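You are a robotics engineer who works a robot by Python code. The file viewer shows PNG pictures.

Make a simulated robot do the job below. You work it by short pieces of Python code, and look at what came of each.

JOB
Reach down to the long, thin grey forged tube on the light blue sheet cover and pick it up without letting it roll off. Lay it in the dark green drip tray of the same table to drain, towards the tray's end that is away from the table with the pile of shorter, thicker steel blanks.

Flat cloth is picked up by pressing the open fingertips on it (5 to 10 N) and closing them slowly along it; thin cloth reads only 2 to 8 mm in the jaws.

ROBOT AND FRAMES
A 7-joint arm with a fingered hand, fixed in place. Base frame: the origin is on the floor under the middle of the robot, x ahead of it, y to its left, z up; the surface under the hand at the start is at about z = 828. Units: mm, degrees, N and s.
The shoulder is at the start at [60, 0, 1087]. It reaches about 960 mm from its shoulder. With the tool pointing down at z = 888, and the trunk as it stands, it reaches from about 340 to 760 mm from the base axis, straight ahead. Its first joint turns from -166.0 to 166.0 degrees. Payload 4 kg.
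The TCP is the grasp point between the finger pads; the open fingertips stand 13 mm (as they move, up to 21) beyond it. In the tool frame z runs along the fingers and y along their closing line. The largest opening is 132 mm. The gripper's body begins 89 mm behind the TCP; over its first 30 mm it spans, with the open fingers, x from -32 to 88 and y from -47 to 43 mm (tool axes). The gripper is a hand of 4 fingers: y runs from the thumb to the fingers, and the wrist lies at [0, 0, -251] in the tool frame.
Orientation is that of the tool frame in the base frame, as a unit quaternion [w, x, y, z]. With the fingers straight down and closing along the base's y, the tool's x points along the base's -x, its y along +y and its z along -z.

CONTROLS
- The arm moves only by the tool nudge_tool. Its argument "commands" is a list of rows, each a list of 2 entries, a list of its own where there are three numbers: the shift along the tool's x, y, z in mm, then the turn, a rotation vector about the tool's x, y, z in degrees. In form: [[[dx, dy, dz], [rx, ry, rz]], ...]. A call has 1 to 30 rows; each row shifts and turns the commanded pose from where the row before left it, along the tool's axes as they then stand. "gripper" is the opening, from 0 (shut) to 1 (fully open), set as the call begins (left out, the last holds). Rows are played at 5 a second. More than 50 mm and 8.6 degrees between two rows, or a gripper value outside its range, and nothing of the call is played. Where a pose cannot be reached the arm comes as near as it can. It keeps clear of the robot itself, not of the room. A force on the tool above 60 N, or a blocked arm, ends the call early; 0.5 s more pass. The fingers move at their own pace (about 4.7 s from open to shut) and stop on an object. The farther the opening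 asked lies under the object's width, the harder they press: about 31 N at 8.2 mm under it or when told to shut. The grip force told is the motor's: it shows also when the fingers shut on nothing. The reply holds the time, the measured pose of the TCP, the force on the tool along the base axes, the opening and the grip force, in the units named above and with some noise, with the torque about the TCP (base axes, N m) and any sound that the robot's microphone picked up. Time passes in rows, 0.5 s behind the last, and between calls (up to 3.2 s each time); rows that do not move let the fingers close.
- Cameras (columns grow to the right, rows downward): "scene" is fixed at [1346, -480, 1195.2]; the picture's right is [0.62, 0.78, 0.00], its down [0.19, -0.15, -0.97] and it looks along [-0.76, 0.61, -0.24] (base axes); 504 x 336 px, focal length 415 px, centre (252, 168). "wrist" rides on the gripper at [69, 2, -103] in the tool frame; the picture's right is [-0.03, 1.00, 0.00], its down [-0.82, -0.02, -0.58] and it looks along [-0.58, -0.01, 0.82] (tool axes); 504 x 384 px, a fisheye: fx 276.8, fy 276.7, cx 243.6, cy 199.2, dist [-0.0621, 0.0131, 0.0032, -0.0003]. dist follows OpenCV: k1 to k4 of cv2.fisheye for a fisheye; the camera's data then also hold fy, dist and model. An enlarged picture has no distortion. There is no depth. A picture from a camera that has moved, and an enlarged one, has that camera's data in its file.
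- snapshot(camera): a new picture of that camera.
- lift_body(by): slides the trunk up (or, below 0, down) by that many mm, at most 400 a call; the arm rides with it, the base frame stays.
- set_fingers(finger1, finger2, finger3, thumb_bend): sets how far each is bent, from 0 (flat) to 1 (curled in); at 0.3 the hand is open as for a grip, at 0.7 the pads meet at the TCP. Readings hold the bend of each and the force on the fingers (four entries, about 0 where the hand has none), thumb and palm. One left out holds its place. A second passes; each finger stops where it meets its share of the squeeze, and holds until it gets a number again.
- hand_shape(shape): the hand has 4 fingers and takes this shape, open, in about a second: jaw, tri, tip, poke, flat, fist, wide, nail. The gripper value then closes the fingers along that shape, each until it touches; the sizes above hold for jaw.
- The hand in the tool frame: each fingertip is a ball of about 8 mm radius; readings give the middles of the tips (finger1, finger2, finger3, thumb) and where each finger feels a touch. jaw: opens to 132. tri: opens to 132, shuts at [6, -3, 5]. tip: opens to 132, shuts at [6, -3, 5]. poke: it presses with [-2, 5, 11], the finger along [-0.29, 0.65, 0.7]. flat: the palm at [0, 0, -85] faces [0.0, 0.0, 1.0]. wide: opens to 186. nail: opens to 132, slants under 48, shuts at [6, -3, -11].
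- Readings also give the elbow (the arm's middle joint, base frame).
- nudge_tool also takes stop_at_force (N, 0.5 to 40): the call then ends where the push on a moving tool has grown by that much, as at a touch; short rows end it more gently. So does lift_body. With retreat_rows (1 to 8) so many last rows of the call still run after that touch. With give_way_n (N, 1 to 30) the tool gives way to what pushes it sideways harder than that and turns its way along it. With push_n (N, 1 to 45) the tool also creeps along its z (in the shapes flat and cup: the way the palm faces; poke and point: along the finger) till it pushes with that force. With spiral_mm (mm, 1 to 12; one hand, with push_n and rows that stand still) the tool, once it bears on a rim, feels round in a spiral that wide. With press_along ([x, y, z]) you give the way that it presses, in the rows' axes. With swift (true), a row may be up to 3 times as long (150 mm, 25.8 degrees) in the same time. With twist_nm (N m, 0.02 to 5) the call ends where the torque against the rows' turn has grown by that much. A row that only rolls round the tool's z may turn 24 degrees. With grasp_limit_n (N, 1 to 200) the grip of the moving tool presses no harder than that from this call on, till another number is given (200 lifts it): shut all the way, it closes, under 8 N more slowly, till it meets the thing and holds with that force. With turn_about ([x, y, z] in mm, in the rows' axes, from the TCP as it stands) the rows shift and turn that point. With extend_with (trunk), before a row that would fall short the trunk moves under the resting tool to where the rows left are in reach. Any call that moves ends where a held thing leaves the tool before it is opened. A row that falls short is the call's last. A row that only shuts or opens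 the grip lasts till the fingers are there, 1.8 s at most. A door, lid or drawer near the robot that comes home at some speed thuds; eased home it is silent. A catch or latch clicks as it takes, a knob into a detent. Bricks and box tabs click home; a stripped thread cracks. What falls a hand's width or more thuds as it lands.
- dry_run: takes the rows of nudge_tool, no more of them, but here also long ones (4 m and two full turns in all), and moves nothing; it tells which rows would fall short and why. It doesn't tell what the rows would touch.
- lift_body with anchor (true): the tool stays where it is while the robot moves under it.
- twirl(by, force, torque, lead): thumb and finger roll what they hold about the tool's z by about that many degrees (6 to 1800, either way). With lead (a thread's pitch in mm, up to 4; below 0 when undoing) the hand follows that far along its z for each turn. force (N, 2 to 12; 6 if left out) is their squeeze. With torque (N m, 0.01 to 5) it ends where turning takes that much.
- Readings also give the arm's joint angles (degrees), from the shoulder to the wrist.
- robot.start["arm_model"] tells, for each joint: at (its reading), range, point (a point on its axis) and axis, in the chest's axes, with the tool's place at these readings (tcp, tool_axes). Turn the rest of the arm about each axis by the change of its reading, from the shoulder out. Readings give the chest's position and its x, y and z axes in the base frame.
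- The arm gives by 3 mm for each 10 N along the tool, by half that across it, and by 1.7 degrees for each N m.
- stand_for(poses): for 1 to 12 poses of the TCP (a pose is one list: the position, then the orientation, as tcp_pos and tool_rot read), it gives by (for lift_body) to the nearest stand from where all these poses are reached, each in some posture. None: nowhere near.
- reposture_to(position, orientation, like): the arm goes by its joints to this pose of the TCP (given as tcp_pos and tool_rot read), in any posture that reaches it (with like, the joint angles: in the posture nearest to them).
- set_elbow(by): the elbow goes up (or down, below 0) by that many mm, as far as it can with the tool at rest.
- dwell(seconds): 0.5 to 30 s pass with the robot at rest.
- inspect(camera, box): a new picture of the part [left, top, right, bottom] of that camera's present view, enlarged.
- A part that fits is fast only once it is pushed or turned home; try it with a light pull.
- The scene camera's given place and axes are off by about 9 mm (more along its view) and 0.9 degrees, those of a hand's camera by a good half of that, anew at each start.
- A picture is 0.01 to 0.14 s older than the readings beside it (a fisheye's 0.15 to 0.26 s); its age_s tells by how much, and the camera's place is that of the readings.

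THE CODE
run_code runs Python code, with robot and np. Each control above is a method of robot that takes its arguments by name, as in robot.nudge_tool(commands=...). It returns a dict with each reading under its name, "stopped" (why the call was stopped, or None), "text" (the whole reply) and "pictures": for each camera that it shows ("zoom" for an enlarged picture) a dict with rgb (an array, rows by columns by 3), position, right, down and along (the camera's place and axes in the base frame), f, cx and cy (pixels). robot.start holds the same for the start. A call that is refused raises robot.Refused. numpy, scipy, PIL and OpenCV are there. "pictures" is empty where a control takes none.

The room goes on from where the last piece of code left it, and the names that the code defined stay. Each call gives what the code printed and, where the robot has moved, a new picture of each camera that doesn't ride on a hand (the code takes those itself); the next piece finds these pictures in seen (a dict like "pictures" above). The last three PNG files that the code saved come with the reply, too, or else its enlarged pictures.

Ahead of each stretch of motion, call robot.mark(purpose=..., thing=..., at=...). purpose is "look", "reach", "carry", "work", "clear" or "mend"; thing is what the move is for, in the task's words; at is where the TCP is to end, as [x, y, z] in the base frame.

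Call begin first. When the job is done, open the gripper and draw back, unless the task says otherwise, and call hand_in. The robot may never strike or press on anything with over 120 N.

Request:
begin()

```text
The code runs in /workdir/runs/start0.
time: 0.0
tcp_pos: [439.3, -65.9, 1149.6]
tool_rot: [0.0, 0.0, 1.0, 0.0]
force: [0.6, 0.4, 1.0]
torque: [0.0, 0.01, 0.0]
width: 131.7
gripper_force: 0.0
shape: jaw
bend: [0.3, 0.3, 0.3, 0.3]
finger forces: [0.1, 0.1, 0.0, 0.1, 0.1, 0.0]
fingertips: [[18.5, 73.8, 5.5], [-17.7, 74.1, 5.1], [-17.2, -73.6, 4.8], [17.6, -74.4, 4.6]]
joint angles: [11.3, 3.1, 1.5, 102.7, -0.1, 74.3, -99.8]
elbow: [117.2, -9.6, 1455.4]
trunk travel left (down, up): [-532.0, 58.0]
chest position: [0.7, -0.8, 1086.4]
chest axes: [[1.0, 0.0, -0.0001], [0.0, 1.0, 0.0], [0.0001, 0.0, 1.0]]
at 0 s; pictures: scene
```

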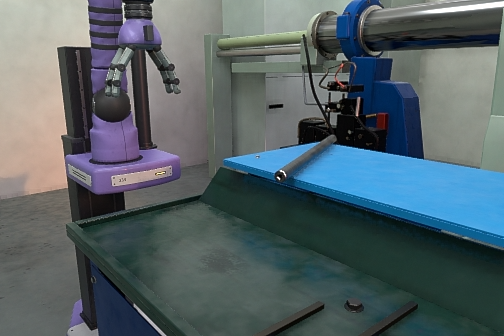

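```python
from PIL import Image
print(robot.start.keys())
print(robot.start['arm_model'])
s=robot.snapshot(camera='scene')
w=robot.snapshot(camera='wrist')
def info(p): return {k:v for k,v in p.items() if k!='rgb'}
S0=s['pictures']['scene'];W0=w['pictures']['wrist']
print(info(S0));print(info(W0))
def save(p,name,k=2):
    im=Image.fromarray(p['rgb']);im=im.resize((im.width*k,im.height*k),Image.LANCZOS);im.save(name)
save(S0,'s0.png');save(W0,'w0.png')
```

```text
dict_keys(['stopped', 'text', 'time', 'tcp_pos', 'tool_rot', 'force', 'torque', 'width', 'gripper_force', 'shape', 'bend', 'finger forces', 'fingertips', 'joint angles', 'elbow', 'trunk travel left (down, up)', 'chest position', 'chest axes', 'pictures', 'arm_model'])
{'at': [11.3, 3.06, 1.46, 102.66, -0.08, 74.28, -99.81], 'range': [[-164.0, 164.0], [-84.0, 118.0], [-147.0, 147.0], [2.0, 147.0], [-164.0, 164.0], [-115.0, 115.0], [-172.0, 172.0]], 'point': [[59.9, 0.0, -165.4], [59.8, 0.0, 0.2], [65.6, -1.2, 110.9], [116.1, -10.3, 367.3], [226.4, -29.4, 374.8], [439.5, -66.3, 313.9], [439.5, -66.3, 243.9]], 'axis': [[0.0001, 0.0, -1.0], [0.1959, 0.9806, 0.0001], [0.0523, -0.0105, 0.9986], [0.1708, 0.9853, 0.0014], [0.9485, -0.164, -0.2709], [0.1704, 0.9854, 0.0], [0.0001, 0.0, -1.0]], 'slides': [False, False, False, False, False, False, False], 'tcp': [439.5, -66.3, 62.6], 'tool_axes': [[-1.0, 0.0, -0.0001], [0.0, 1.0, 0.0], [0.0001, 0.0, -1.0]]}
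{'position': array([1346. , -480. , 1195.2]), 'right': array([0.6237, 0.7817, 0.    ]), 'down': array([ 0.1861, -0.1485, -0.9713]), 'along': array([-0.7592,  0.6058, -0.2381]), 'f': 415.3, 'cx': 252.0, 'cy': 168.0, 'age_s': 0.03}
{'position': array([ 370.3,  -64.1, 1253. ]), 'right': array([ 0.0244,  0.9997, -0.0015]), 'down': array([ 0.8159, -0.0191,  0.578 ]), 'along': array([ 0.5778, -0.0153, -0.816 ]), 'f': 276.8, 'cx': 243.6, 'cy': 199.2, 'fy': 276.7, 'dist': array([-0.0621,  0.0131,  0.0032, -0.0003]), 'model': 'fisheye', 'age_s': 0.212}
at 0 s; pictures: s0.png, w0.png
```

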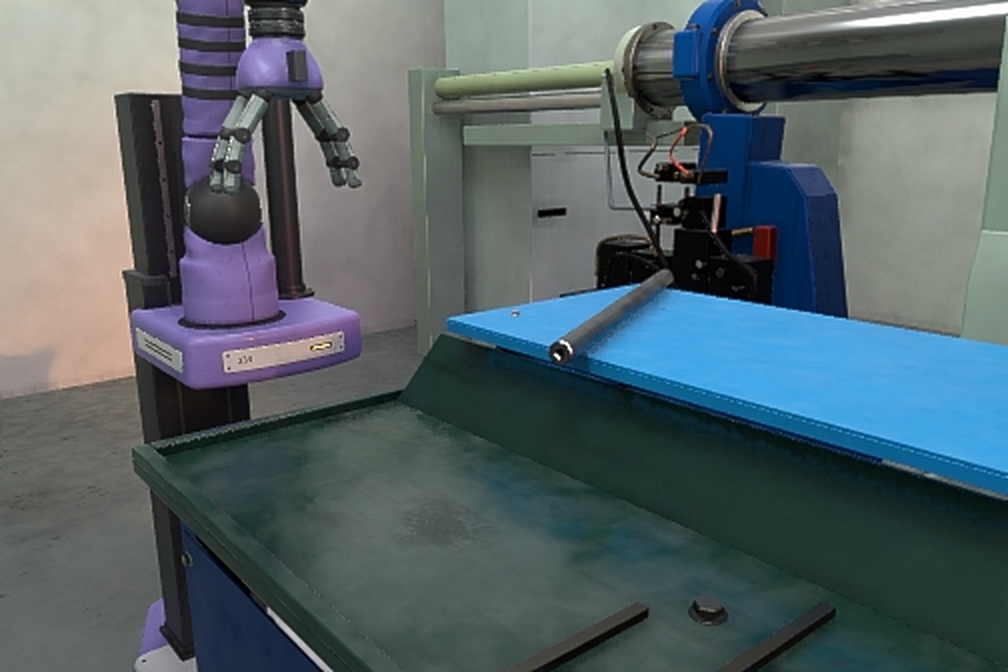

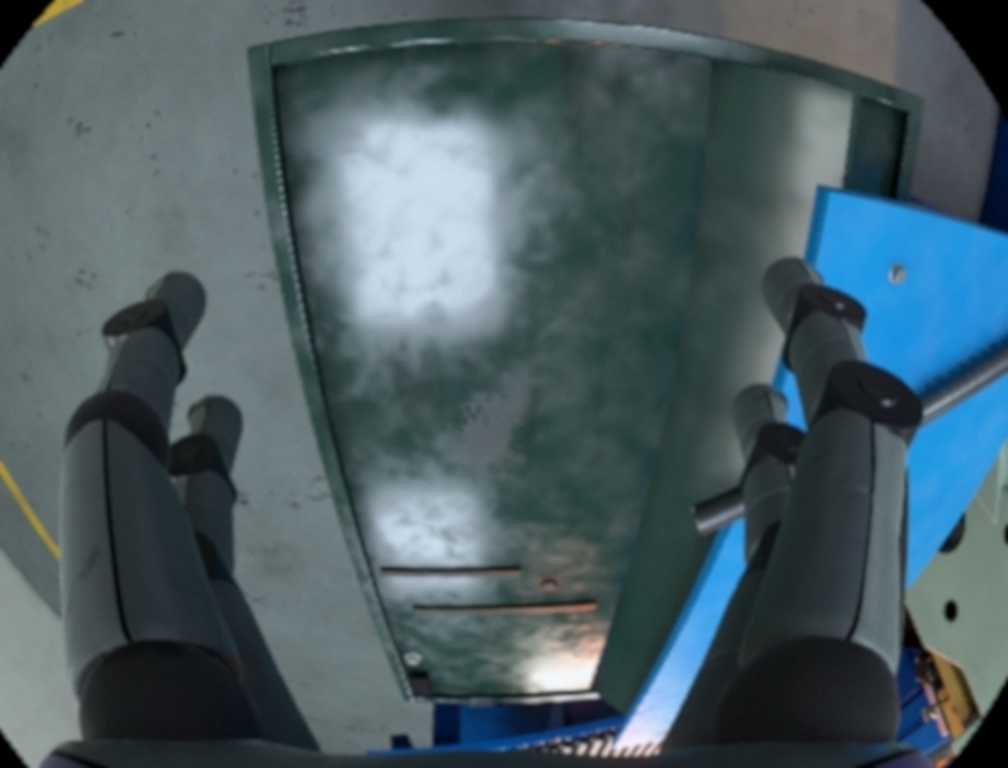

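```python
z1=robot.inspect(camera='wrist',box=[170,300,370,384])['pictures']['zoom']
z2=robot.inspect(camera='scene',box=[255,120,355,195])['pictures']['zoom']
z3=robot.inspect(camera='wrist',box=[330,110,504,300])['pictures']['zoom']
for i,z in enumerate([z1,z2,z3]):
    print(z['rgb'].shape,info(z)); save(z,f'z{i}.png',2)
```

```text
(504, 504, 3) {'position': array([ 370.3,  -64.1, 1253. ]), 'right': array([ 0.0244,  0.9997, -0.0015]), 'down': array([ 0.8159, -0.0191,  0.578 ]), 'along': array([ 0.5778, -0.0153, -0.816 ]), 'f': 520.9, 'cx': 176.1, 'cy': -88.4, 'age_s': 0.212}
(336, 504, 3) {'position': array([1346. , -480. , 1195.2]), 'right': array([0.6237, 0.7817, 0.    ]), 'down': array([ 0.1861, -0.1485, -0.9713]), 'along': array([-0.7592,  0.6058, -0.2381]), 'f': 1860.5, 'cx': 14.6, 'cy': 215.0, 'age_s': 0.03}
(504, 504, 3) {'position': array([ 370.3,  -64.1, 1253. ]), 'right': array([ 0.0244,  0.9997, -0.0015]), 'down': array([ 0.8159, -0.0191,  0.578 ]), 'along': array([ 0.5778, -0.0153, -0.816 ]), 'f': 375.2, 'cx': -122.0, 'cy': 235.4, 'age_s': 0.212}
at 0 s; pictures: z0.png, z1.png, z2.png
```

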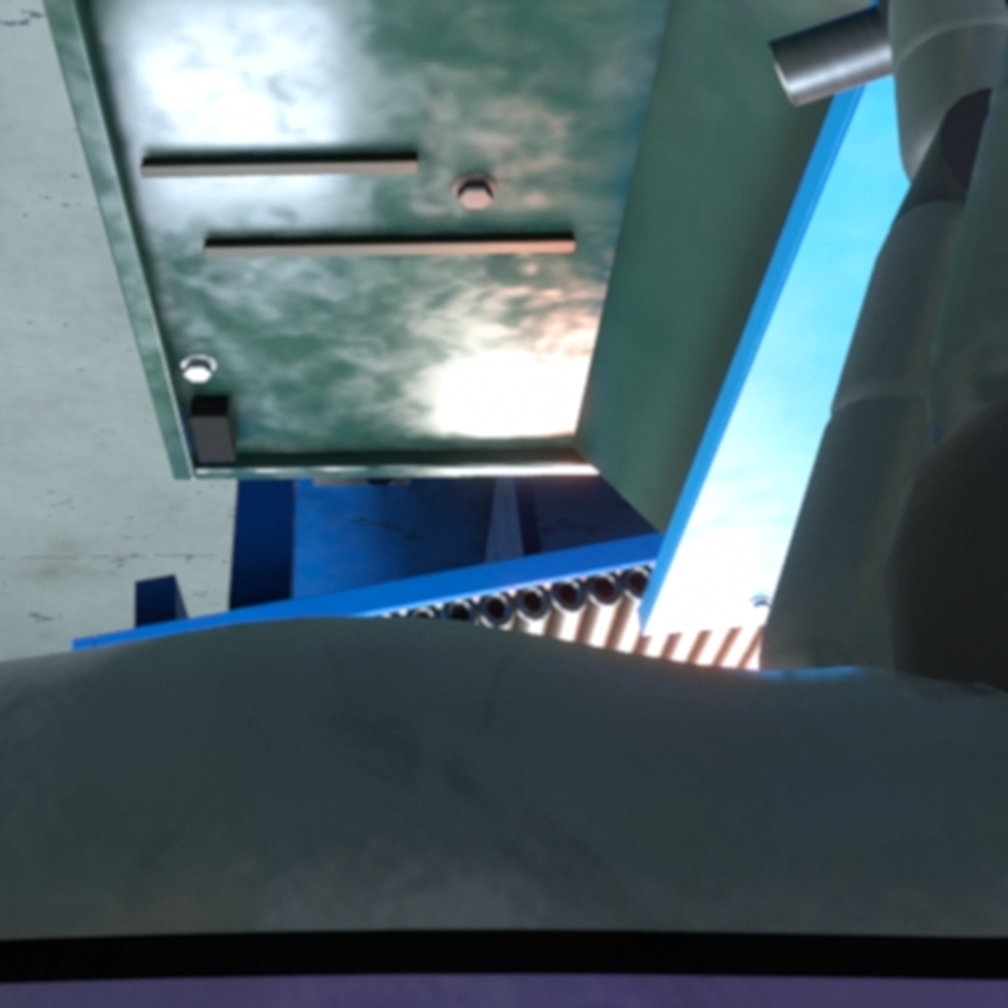

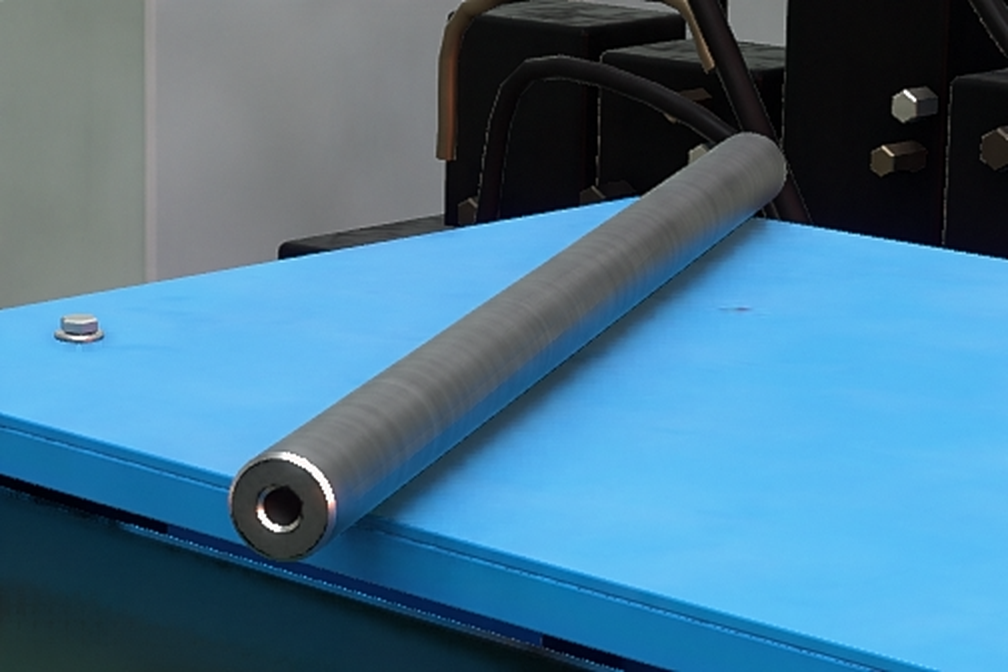

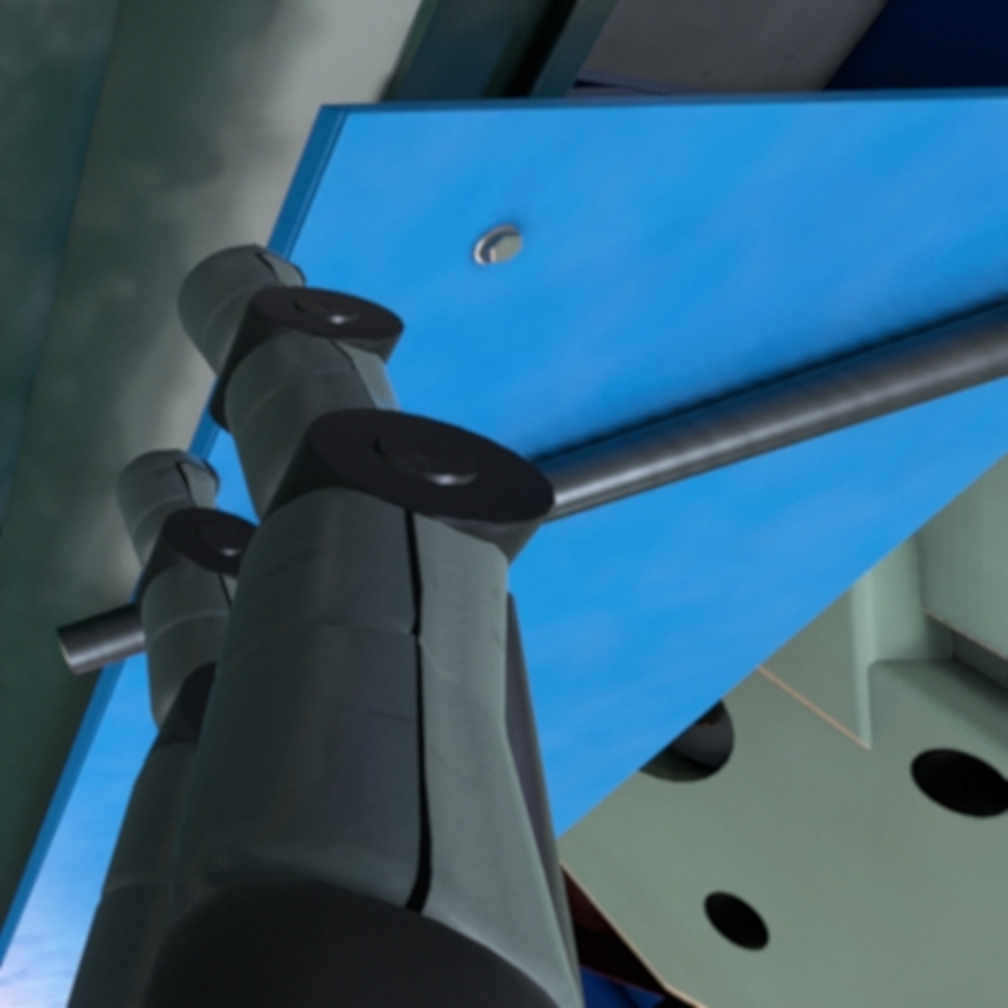

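```python
import cv2
def ray(p,u,v):
    if p.get('model')=='fisheye':
        K=np.array([[p['f'],0,p['cx']],[0,p['fy'],p['cy']],[0,0,1.]])
        x,y=cv2.fisheye.undistortPoints(np.array([[[u,v]]],float),K,np.array(p['dist'],float))[0,0]
    else:
        x,y=(u-p['cx'])/p['f'],(v-p['cy'])/p['f']
    d=x*p['right']+y*p['down']+p['along']
    return np.array(p['position'],float),d/np.linalg.norm(d)
def tri(*rs):
    A=np.zeros((3,3));b=np.zeros(3)
    for o,d in rs:
        M=np.eye(3)-np.outer(d,d);A+=M;b+=M@o
    X=np.linalg.solve(A,b)
    return X.round(1),[round(float(np.linalg.norm(np.cross(X-o,d))),1) for o,d in rs]
def onz(r,z):
    o,d=r;return (o+d*(z-o[2])/d[2]).round(1)
def proj(p,X):
    v=np.array(X,float)-p['position'];c=np.array([v@p['right'],v@p['down'],v@p['along']])
    if p.get('model')=='fisheye':
        K=np.array([[p['f'],0,p['cx']],[0,p['fy'],p['cy']],[0,0,1.]])
        return cv2.fisheye.distortPoints(np.array([[c[:2]/c[2]]]),K,np.array(p['dist'],float))[0,0]
    return np.array([p['cx']+p['f']*c[0]/c[2],p['cy']+p['f']*c[1]/c[2]])
ZW0,ZS1,ZW2=z1,z2,z3
h=lambda p,u,v: ray(p,u/2,v/2)
print('bolt',tri(h(ZS1,79,326),h(ZW2,500,245)))
print('tube end',tri(h(ZS1,282,508),h(ZW0,783,72)))
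print('cover corner',tri(h(S0,447,319),h(ZW2,345,112)))
print('tray bolt',tri(h(S0,707,608),h(ZW0,475,190)))
print('tray corner',tri(h(S0,134,448),h(W0,250,48)))
print('bar1 end',tri(h(S0,644,606),h(ZW0,417,166)))
print('bar2 end',tri(h(S0,830,607),h(ZW0,574,245)))
print('tray floor corner',tri(h(S0,398,401),h(W0,712,62)))
zs=[robot.inspect(camera='scene',box=b)['pictures']['zoom'] for b in ([50,150,260,290],[90,20,210,110],[240,240,440,336])]
for i,z in enumerate(zs): save(z,f'z{i}.png',2)
```

```text
bolt (array([478. , 232.5, 953.2]), [0.2, 0.2])
tube end (array([707.2, 106.1, 962.6]), [1.7, 1.7])
cover corner (array([427.9, 153.1, 946.9]), [0.6, 0.6])
tray bolt (array([984.4,   8. , 825.1]), [6.5, 6.5])
tray corner (array([ 332.8, -245.5,  827.6]), [3.7, 3.7])
bar1 end (array([953.4, -31.5, 827.6]), [6.3, 6.3])
bar2 end (array([1047.3,   80.4,  827.6]), [6.9, 6.9])
tray floor corner (array([354.3, 114.9, 817.3]), [0.0, 0.0])
at 0 s; pictures: z0.png, z1.png, z2.png
```

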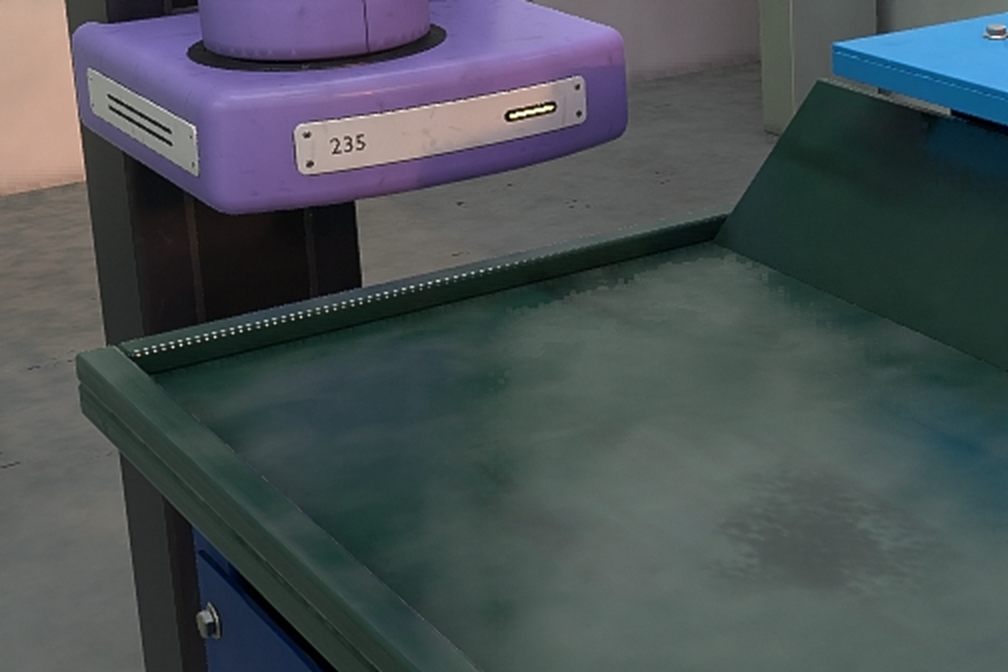

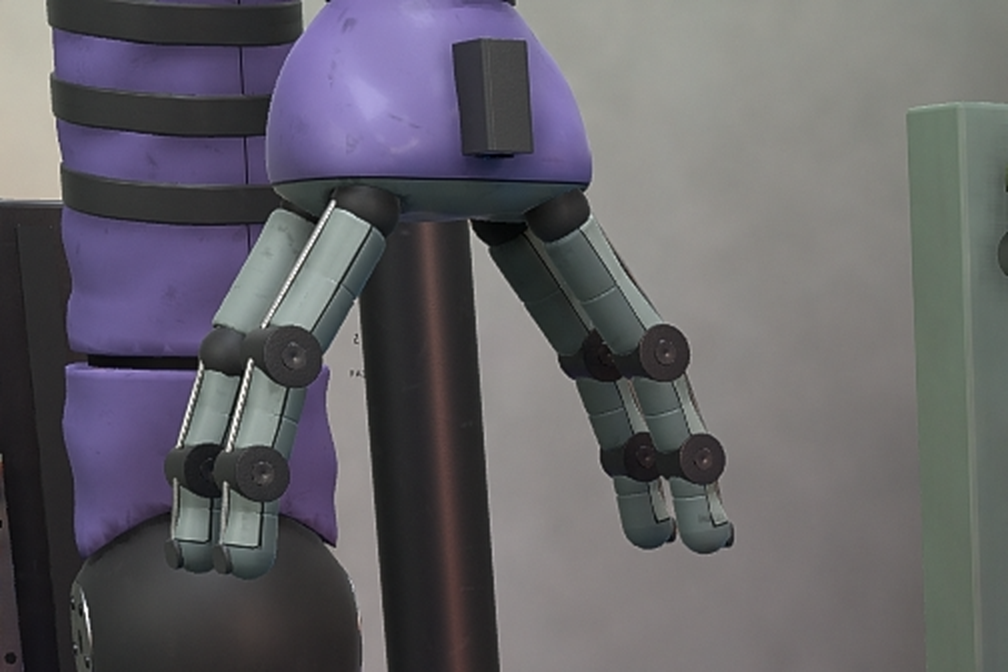

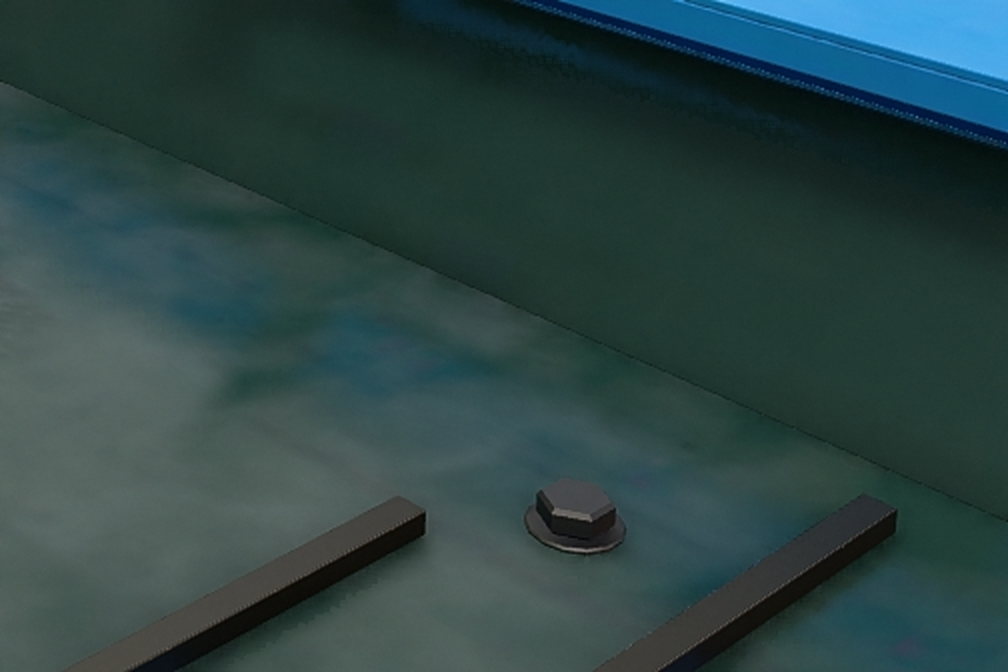

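```python
ZS_tray,ZS_hand,ZS_bars=zs
for X in [(421.3,8.1,1144.6),(457.3,8.1,1144.6),(457.3,-139.9,1144.6),(421.3,-139.9,1144.6)]:
    print(proj(ZS_hand,X)*2, proj(W0,X)*2, proj(ZW2,X)*2)
for z in (955,960,965):
    a=onz(h(ZS1,282,508),z);b=onz(h(ZS1,752,166),z)
    print(z,a,b,np.linalg.norm(a-b),(a+b)/2,np.degrees(np.arctan2(*(b-a)[1::-1])))
    print('  wrist line',onz(h(ZW2,67,651),z),onz(h(ZW2,560,497),z),onz(h(ZW2,1000,346),z))
v=np.array([707,106,962])-S0['position'];print('diam',110/2/1860.5*(v@S0['along']))
```

```text
[666.21882927 504.89989474] [789.5894523  306.28755174] [228.68962466 326.75947896]
[720.41153561 509.35071537] [757.59725516 423.62480504] [162.03302217 508.69167659]
[263.84153743 525.86586595] [223.48601462 433.46653531] [-638.24657927  523.24264126]
[217.9301805  520.49077555] [186.01647615 319.0669888 ] [-712.6474129   347.31168088]
955 [683.4 129.5 955. ] [421.4 610.6 955. ] 547.8149413807549 [552.4  370.05 955.  ] 118.57206270987417
  wrist line [714.9 109.3 955. ] [606.6 330.2 955. ] [527.5 471.9 955. ]
960 [697.2 116.8 960. ] [440.6 587.9 960. ] 536.4501561189072 [568.9  352.35 960.  ] 118.57636366480499
  wrist line [709.1 106.4 960. ] [602.7 323.6 960. ] [524.9 462.9 960. ]
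965 [711.  104.1 965. ] [459.9 565.2 965. ] 525.0375415148902 [585.45 334.65 965.  ] 118.57126788527958
  wrist line [703.3 103.5 965. ] [598.7 317.  965. ] [522.3 453.9 965. ]
diam 26.477231174415483
at 0 s; pictures: none, as the robot has not moved
```

```python
def zoom_at(cam,P,X,half):
    u,v=proj(P,X)
    W,H=504,(336 if cam=='scene' else 384)
    hw=half;hh=half*(2/3 if cam=='scene' else 1)
    l=min(max(u-hw,0),W-2*hw);t=min(max(v-hh,0),H-2*hh)
    return robot.inspect(camera=cam,box=[int(l),int(t),int(l+2*hw),int(t+2*hh)])['pictures']['zoom']
def sheet(ps,name,cols=2):
    w=max(p['rgb'].shape[1] for p in ps);hh=max(p['rgb'].shape[0] for p in ps)
    rows=(len(ps)+cols-1)//cols
    im=Image.new('RGB',(w*cols,hh*rows))
    for i,p in enumerate(ps): im.paste(Image.fromarray(p['rgb']),((i%cols)*w,(i//cols)*hh))
    im.save(name)
A=[zoom_at('scene',S0,(440,180,940),42),zoom_at('wrist',W0,(420,190,940),60),zoom_at('scene',S0,(335,-240,828),42),zoom_at('wrist',W0,(335,-240,828),42)]
sheet(A,'a.png')
B=[zoom_at('scene',S0,(970,-10,826),42),zoom_at('wrist',W0,(1000,20,826),42),zoom_at('scene',S0,(600,300,962),42),zoom_at('wrist',W0,(707,106,962),42)]
sheet(B,'b.png')
C=[zoom_at('scene',S0,(439,-66,1150),48),zoom_at('wrist',W0,(439,8,1145),60),zoom_at('wrist',W0,(439,-140,1145),60),zoom_at('wrist',W0,(354,150,850),50)]
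sheet(C,'c.png')
```

```text
at 0 s; pictures: a.png, b.png, c.png
```

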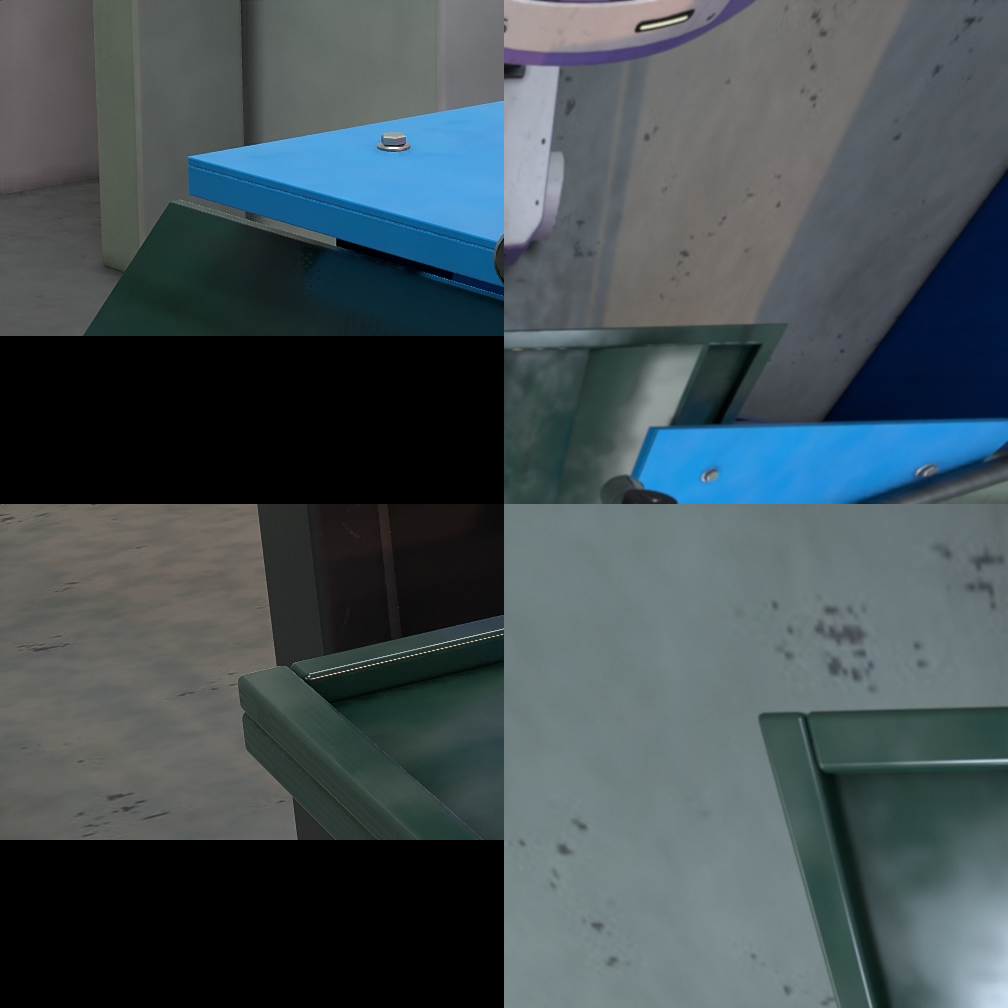

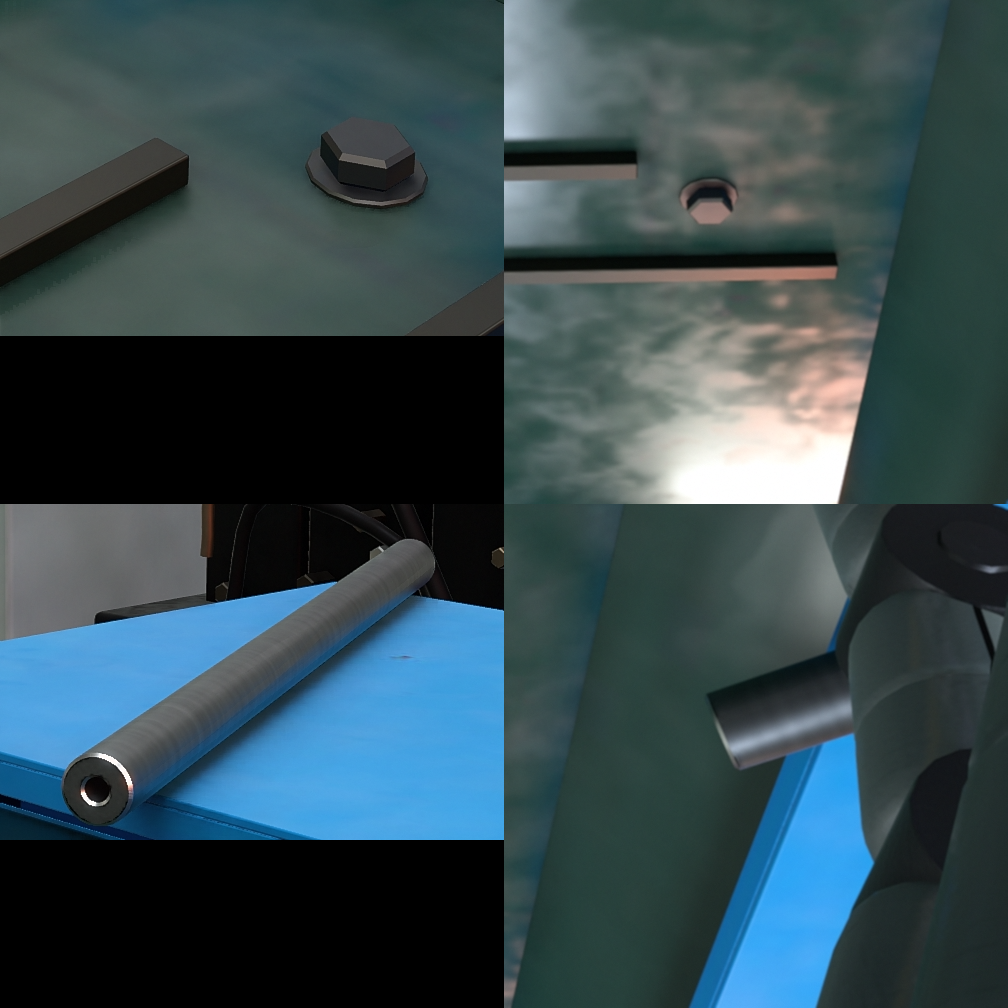

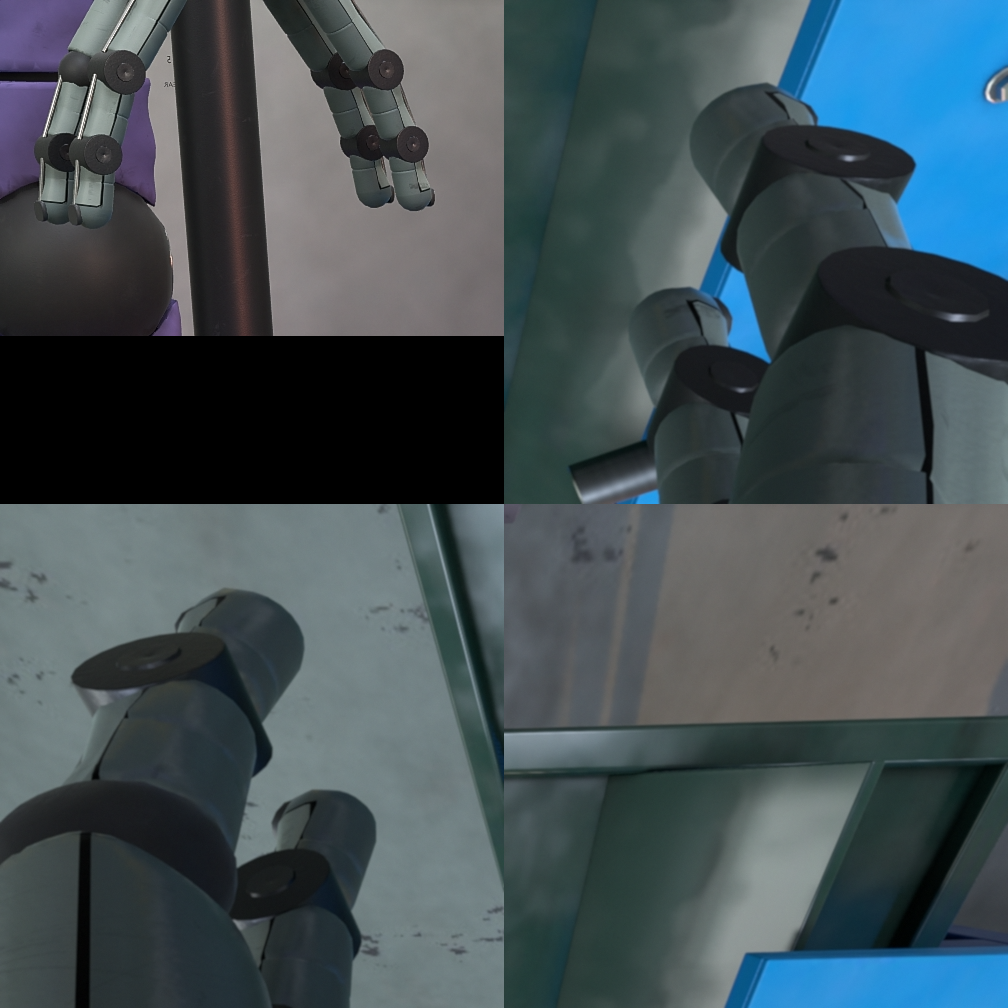

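```python
D=[robot.inspect(camera='wrist',box=b)['pictures']['zoom'] for b in ([470,110,504,200],[440,90,504,220])]
for i,z in enumerate(D): print(info(z)); save(z,f'z{i}.png',2)
```

```text
{'position': array([ 370.3,  -64.1, 1253. ]), 'right': array([ 0.0244,  0.9997, -0.0015]), 'down': array([ 0.8159, -0.0191,  0.578 ]), 'along': array([ 0.5778, -0.0153, -0.816 ]), 'f': 894.9, 'cx': -986.4, 'cy': 499.8, 'age_s': 0.212}
{'position': array([ 370.3,  -64.1, 1253. ]), 'right': array([ 0.0244,  0.9997, -0.0015]), 'down': array([ 0.8159, -0.0191,  0.578 ]), 'along': array([ 0.5778, -0.0153, -0.816 ]), 'f': 604.5, 'cx': -533.6, 'cy': 430.6, 'age_s': 0.212}
at 0 s; pictures: z0.png, z1.png
```

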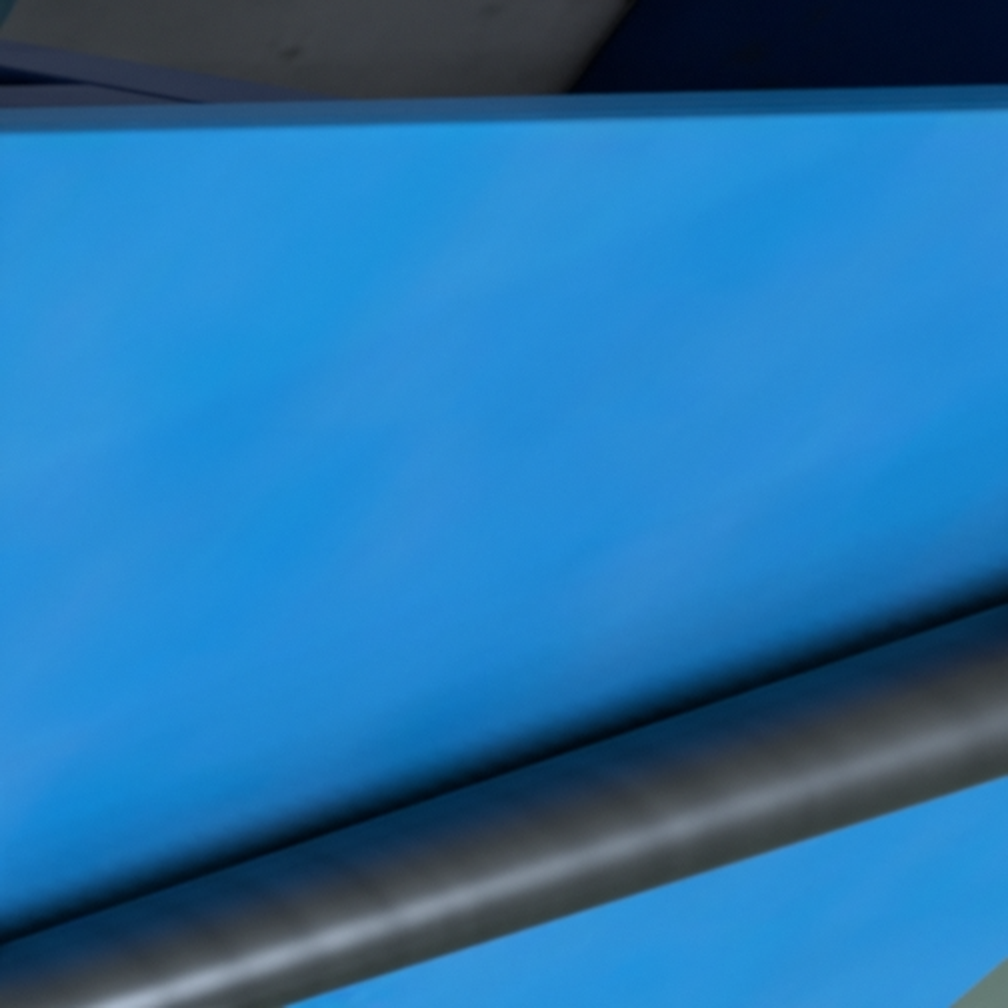

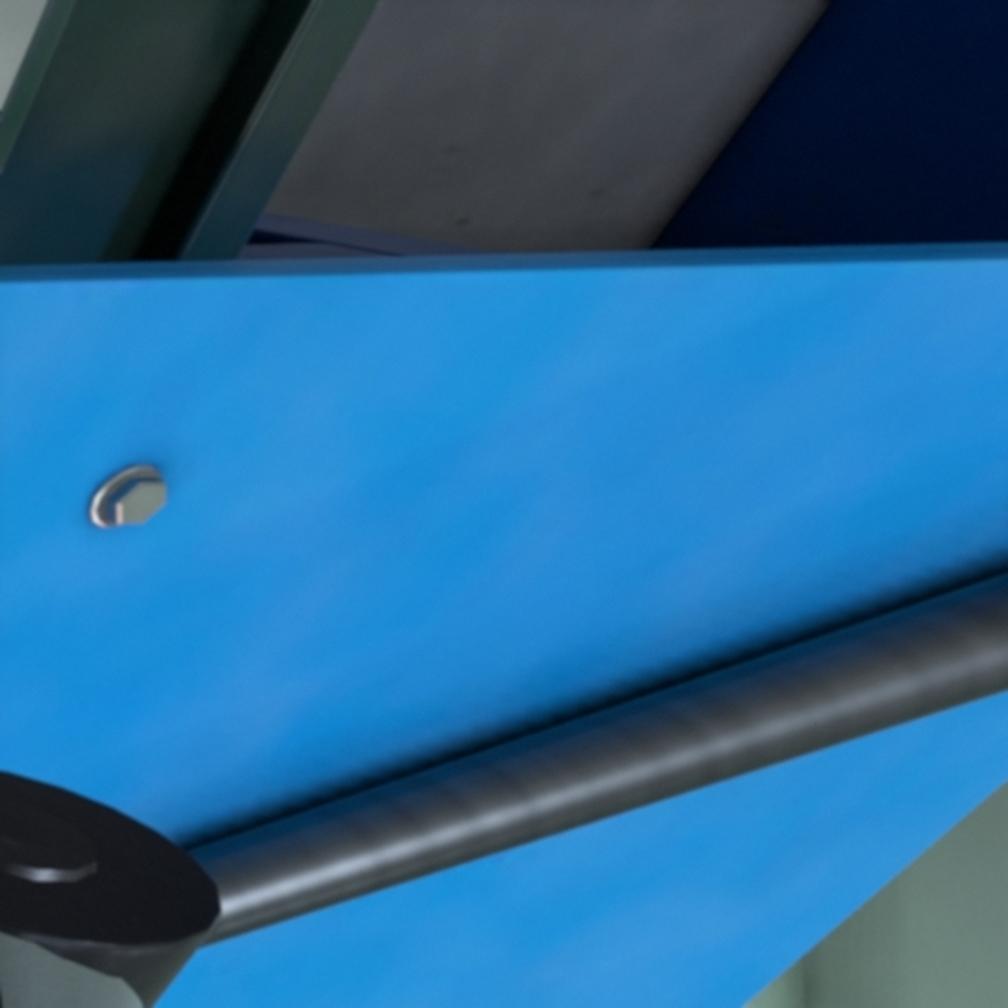

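```python
E=robot.inspect(camera='wrist',box=[400,40,504,220])['pictures']['zoom']
print(info(E)); save(E,'z0.png',2)
save(A[1],'z1.png',2)
save(B[2],'z2.png',2)
```

```text
{'position': array([ 370.3,  -64.1, 1253. ]), 'right': array([ 0.0244,  0.9997, -0.0015]), 'down': array([ 0.8159, -0.0191,  0.578 ]), 'along': array([ 0.5778, -0.0153, -0.816 ]), 'f': 222.5, 'cx': 26.7, 'cy': 476.9, 'age_s': 0.212}
at 0 s; pictures: z0.png, z1.png, z2.png
```

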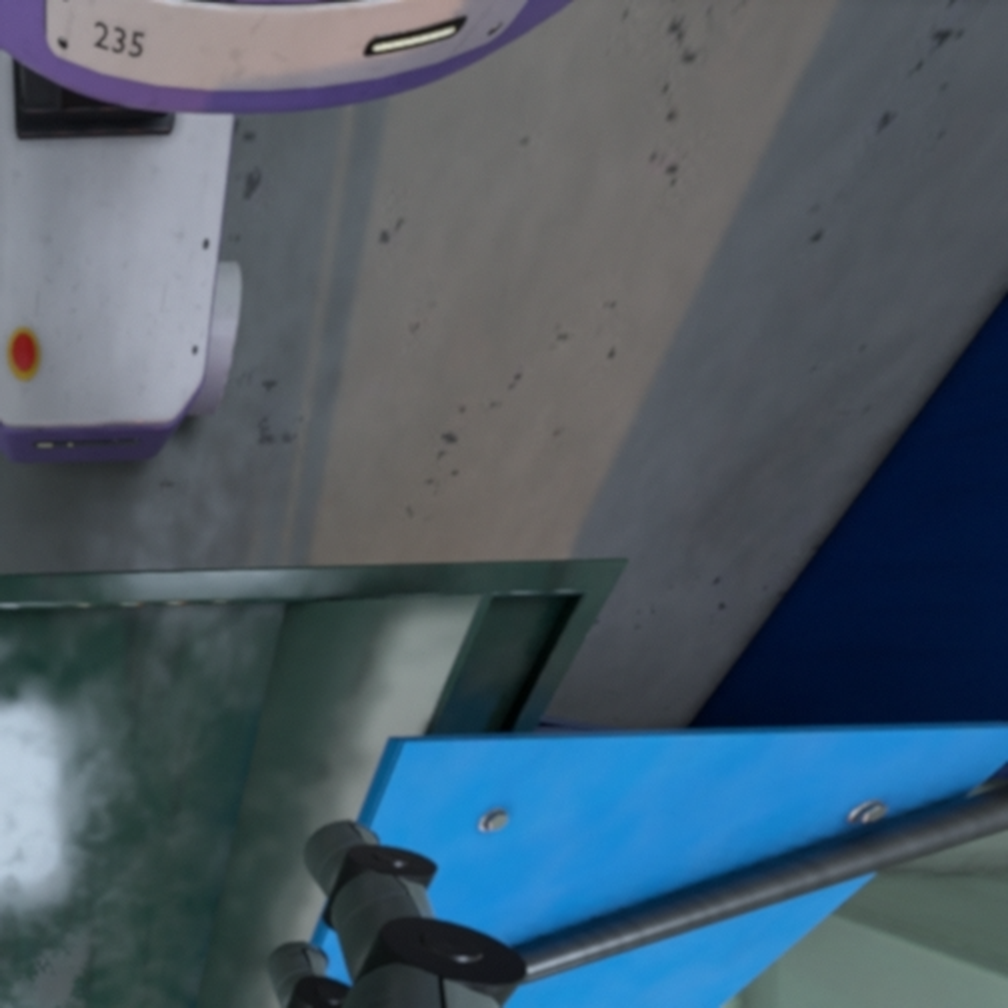

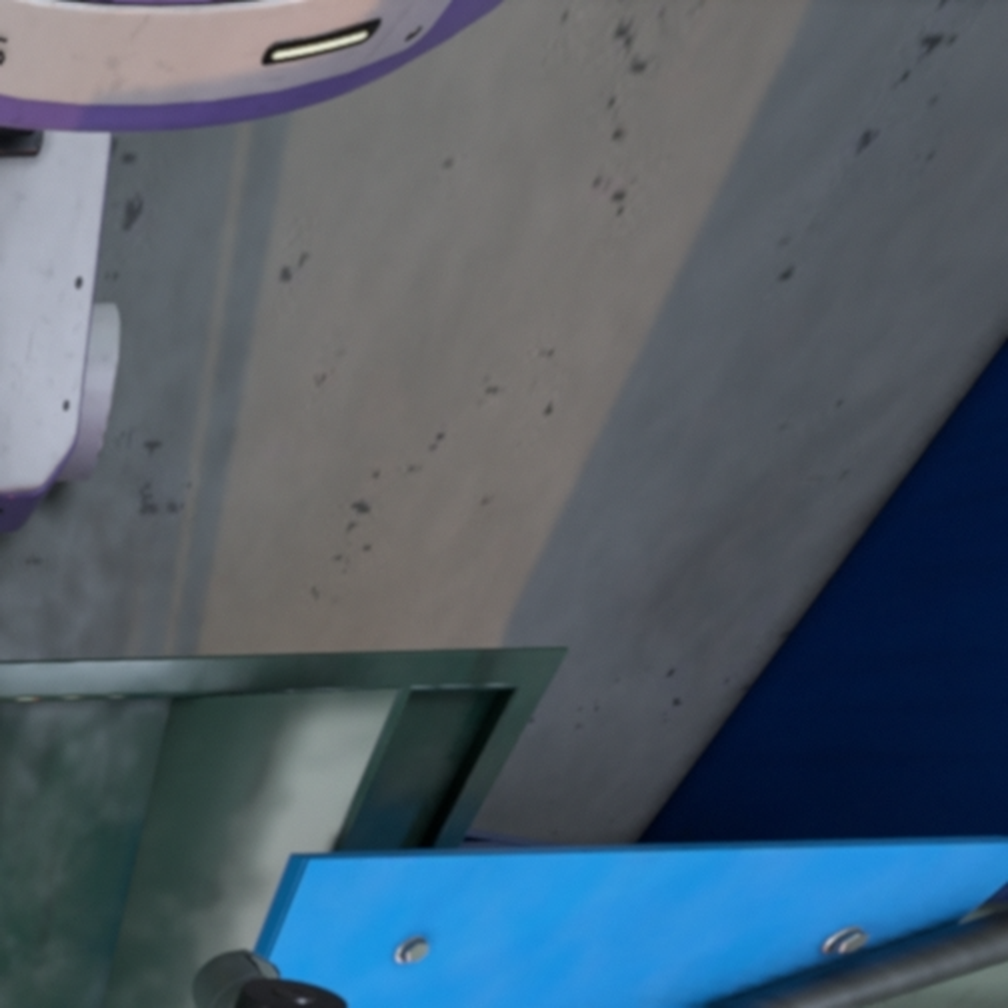

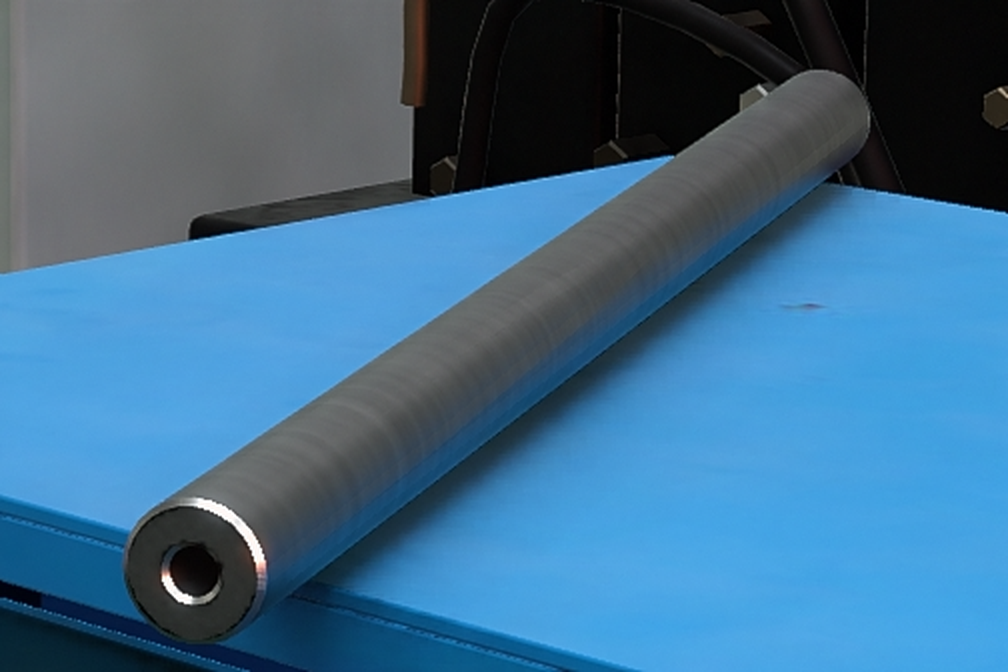

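```python
from scipy.optimize import least_squares
from scipy.spatial.transform import Rotation as Rot
def cor(p,c):
    # correction c (6) in the camera's own axes
    M=np.stack([p['right'],p['down'],p['along']],1)
    q=dict(p);q['position']=np.array(p['position'])+M@c[:3]
    M2=M@Rot.from_rotvec(np.radians(c[3:])).as_matrix()
    q['right'],q['down'],q['along']=M2.T
    return q
# (cam, pic, u, v, sigma px)
def s_(p,u,v,k=1,sg=1.0): return ('s',p,u/k,v/k,sg)
def w_(p,u,v,k=1,sg=1.0): return ('w',p,u/k,v/k,sg)
pts={'bolt':[s_(A[0],394,135),w_(D[1],143,502,2)],
 'tcorner':[s_(A[2],239,173,1,2),w_(A[3],255,210,1,2)],
 'notch':[s_(A[2],291,162,1,2),w_(A[3],302,209,1,2)],
 'b1a':[s_(B[0],158,138),w_(B[1],133,164)],'b1b':[s_(B[0],189,155),w_(B[1],131,178)],
 'tbolt':[s_(B[0],368,138),w_(B[1],206,211)],
 'b2a':[s_(ZS_bars,863,493,2),w_(B[1],333,265)],'b2b':[s_(ZS_bars,897,510,2),w_(B[1],331,278)],
 'led':[s_(ZS_tray,531,111,2),w_(E,415,38,2,1.5)],'scr1':[s_(ZS_tray,310,163,2),w_(E,62,43,2)],'scr2':[s_(ZS_tray,579,113,2),w_(E,495,30,2)]}
known=[((421.3,8.1,1144.6),[s_(C[0],373,191,1,2),w_(C[1],238,140,1,6)]),((457.3,8.1,1144.6),[s_(C[0],413,193,1,2),w_(C[1],166,328,1,6)]),
 ((457.3,-139.9,1144.6),[s_(C[0],94,209,1,2),w_(C[2],335,326,1,6)]),((421.3,-139.9,1144.6),[s_(C[0],56,206,1,2),w_(C[2],252,137,1,6)])]
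obs={'corner':[s_(A[0],189,156),w_(C[3],258,456)],
 'near':[s_(B[2],192,573,2),w_(B[3],219,228,1,1.5)],'far':[s_(B[2],822,118,2,1.5)],
 'sil':[s_(B[2],*q,2) for q in [(160,503),(672,157),(797,76),(300,587),(830,177)]]+[w_(D[1],*q,2,1.5) for q in [(210,942),(1008,692),(200,846),(1008,570)]]+[w_(E,875,873,2),w_(E,1005,833,2)],
 'left':[s_(B[2],0,274,2),s_(B[2],660,157,2),w_(D[1],0,281,2),w_(D[1],1008,258,2),w_(E,1000,727,2)],
 'back':[s_(B[2],850,186,2),s_(B[2],1008,213,2),s_(S0,1000,346,2),w_(D[1],1008,785,2),w_(D[1],745,1005,2),w_(ZW2,560,835,2),w_(E,1005,764,2)],
 'front':[s_(B[2],0,495,2,2),w_(B[3],208,503,1,2),w_(ZW0,648,632,2,2)]}
def unpack(x):
    cs,cw=x[:6],x[6:12];cx,cy,zc,psi,wd,r,ax,ay,bx,by=x[12:22]
    return cs,cw,np.array([cx,cy,zc]),np.radians(psi),wd,r,np.array([ax,ay,zc+r]),np.array([bx,by,zc+r])
def res(x):
    cs,cw,c0,psi,wd,r,a,b=unpack(x)
    R=list(cs[:3]/7)+list(cs[3:]/0.6)+list(cw[:3]/3.5)+list(cw[3:]/0.35)
    cam=lambda o: cor(o[1],cs if o[0]=='s' else cw)
    def pt(X,os):
        for o in os: R.extend((proj(cam(o),X)-[o[2],o[3]])/o[4])
    def ln(P,d,os,rad=0):
        for o in os:
            p=cam(o);O,dd=ray(p,o[2],o[3]);n=np.cross(dd,d);n/=np.linalg.norm(n)
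            dist=(P-O)@n
            t=np.cross(P-O,d)@n/np.linalg.norm(np.cross(dd,d))
            e=(abs(dist)-rad) if rad else dist
            R.append(e/abs(t)*p['f']/o[4])
    for i,k in enumerate(pts): pt(x[22+3*i:25+3*i],pts[k])
    for X,os in known: pt(X,os)
    pt(c0,obs['corner']);pt(a,obs['near']);pt(b,obs['far'])
    ex=np.array([np.cos(psi),np.sin(psi),0]);ey=np.array([-ex[1],ex[0],0])
    ln(a,(b-a)/np.linalg.norm(b-a),obs['sil'],r)
    ln(c0,ey,obs['left']);ln(c0+wd*ey,ex,obs['back']);ln(c0,ex,obs['front'])
    return np.array(R)
def fit():
    x0=np.r_[np.zeros(12),428,153,948,0,400,13,707,106,450,580,np.concatenate([tri(*[ray(o[1],o[2],o[3]) for o in pts[k]])[0] for k in pts])]
    so=least_squares(res,x0,loss='soft_l1')
    sd=np.sqrt(np.diag(np.linalg.inv(so.jac.T@so.jac)))
    cs,cw,c0,psi,wd,r,a,b=unpack(so.x)
    np.set_printoptions(suppress=True,precision=2,linewidth=160)
    print('cs',cs,'cw',cw);print('corner',c0,np.degrees(psi),wd,'r',r);print('ends',a,b,'mid',(a+b)/2,'L',np.linalg.norm(a-b),'dir',np.degrees(np.arctan2(*(b-a)[1::-1])))
    print('sd',sd[12:22]);print('res',so.fun.round(1))
    for i,k in enumerate(pts): print(k,so.x[22+3*i:25+3*i])
    return so.x
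X=fit()
```

```text
cs [-4.57 -1.6  -2.64  0.12  0.46  0.75] cw [-0.4   2.32  1.47 -0.67  0.57 -0.02]
corner [433.03 153.04 953.42] 0.18580013858736807 394.4440297077697 r 13.734433134916097
ends [711.04 107.41 967.16] [473.05 562.02 967.16] mid [592.05 334.71 967.16] L 513.1305013261659 dir 117.6326288381491
sd [1.35 1.65 1.35 0.3  3.55 0.21 1.9  1.92 3.78 5.21]
res [-0.7 -0.2 -0.4  0.2  0.8  1.3 -0.1  0.7  0.4 -1.9  1.6 -0.1  0.2 -0.2 -0.2 -0.2  0.1  0.  -0.1 -0.  -0.3 -0.1  0.3  0.   0.1 -0.  -0.1 -0.1 -0.2  0.1  0.3
  0.2 -0.2  0.2  0.4  0.3 -0.2  0.3  0.2  0.2  0.3 -0.4 -0.3 -0.3  0.4 -0.1 -0.3 -0.1 -0.2 -0.   0.1  0.   0.3 -0.1 -0.2 -0.1  0.7 -0.2 -0.3  0.2 -0.1  0.2
  0.2 -0.3 -0.6  0.1 -1.  -0.6  2.1 -0.2 -0.2  0.4 -3.4  1.   1.9  0.4  1.  -0.5 -1.2 -1.5  0.2  0.2 -0.2  0.6 -0.6  0.1  0.1 -0.5  0.3 -0.1  0.3  0.1  0.4
  0.1 -0.   0.7  0.1  0.1 -0.1 -0.2 -0.4  0.7 -0.1 -0.2  0.2  0.5 -0.6  0.8]
bolt [482.62 235.67 959.82]
tcorner [ 340.19 -243.24  838.84]
notch [ 340.23 -223.64  838.66]
b1a [950.47 -29.58 833.76]
b1b [961.72 -30.22 834.23]
tbolt [988.64   9.57 836.04]
b2a [1043.73   82.43  833.73]
b2b [1055.65   82.32  833.85]
led [173.03  93.98 874.37]
scr1 [167.17 -54.46 865.32]
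scr2 [167.15 131.83 865.41]
at 0 s; pictures: none, as the robot has not moved
```

```python
def Ryaw(deg):
    a=np.radians(deg);x=np.array([np.cos(a),np.sin(a),0]);z=np.array([0,0,-1.]);return np.stack([x,np.cross(z,x),z],1)
def Rq(q): return Rot.from_quat([q[1],q[2],q[3],q[0]]).as_matrix()
def rows_from(p,R,poses):
    out=[]
    for p2,R2 in poses:
        out.append([(R.T@(np.array(p2)-p)).round(3).tolist(),np.degrees(Rot.from_matrix(R.T@R2).as_rotvec()).round(3).tolist()]);p,R=np.array(p2,float),R2
    return out
ease=lambda t:(1-np.cos(np.pi*np.clip(t,0,1)))/2
p0=np.array([439.5,-66.2,1149.4]);R0=Ryaw(180)
hov=np.array([592,335,1050.]);yaw=117.6
N=16
poses=[]
for i in range(1,N+1):
    s=ease(i/N);p=p0+(hov-p0)*s;p[2]=p0[2]+(hov[2]-p0[2])*ease((i/N-0.3)/0.7)
    poses.append((p,Ryaw(180+(yaw-180)*s)))
rows1=rows_from(p0,R0,poses)
print(robot.dry_run(commands=rows1)['text'])
print(robot.dry_run(commands=rows_from(p0,R0,[(hov,Ryaw(yaw)),((592,335,972),Ryaw(yaw)),((592,335,1030),Ryaw(yaw)),((640,-55,1020),Ryaw(180)),((640,-55,842),Ryaw(180))]))['text'])
```

```text
every row is in reach
fingertips at the last pose, as now bent (base frame): [[650.0, 385.0, 1045.0], [666.0, 353.0, 1045.0], [535.0, 284.0, 1045.0], [518.0, 316.0, 1045.0]]
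every row is in reach
fingertips at the last pose, as now bent (base frame): [[622.0, 19.0, 837.0], [658.0, 19.0, 837.0], [658.0, -129.0, 837.0], [622.0, -129.0, 837.0]]
at 0 s; pictures: scene
```

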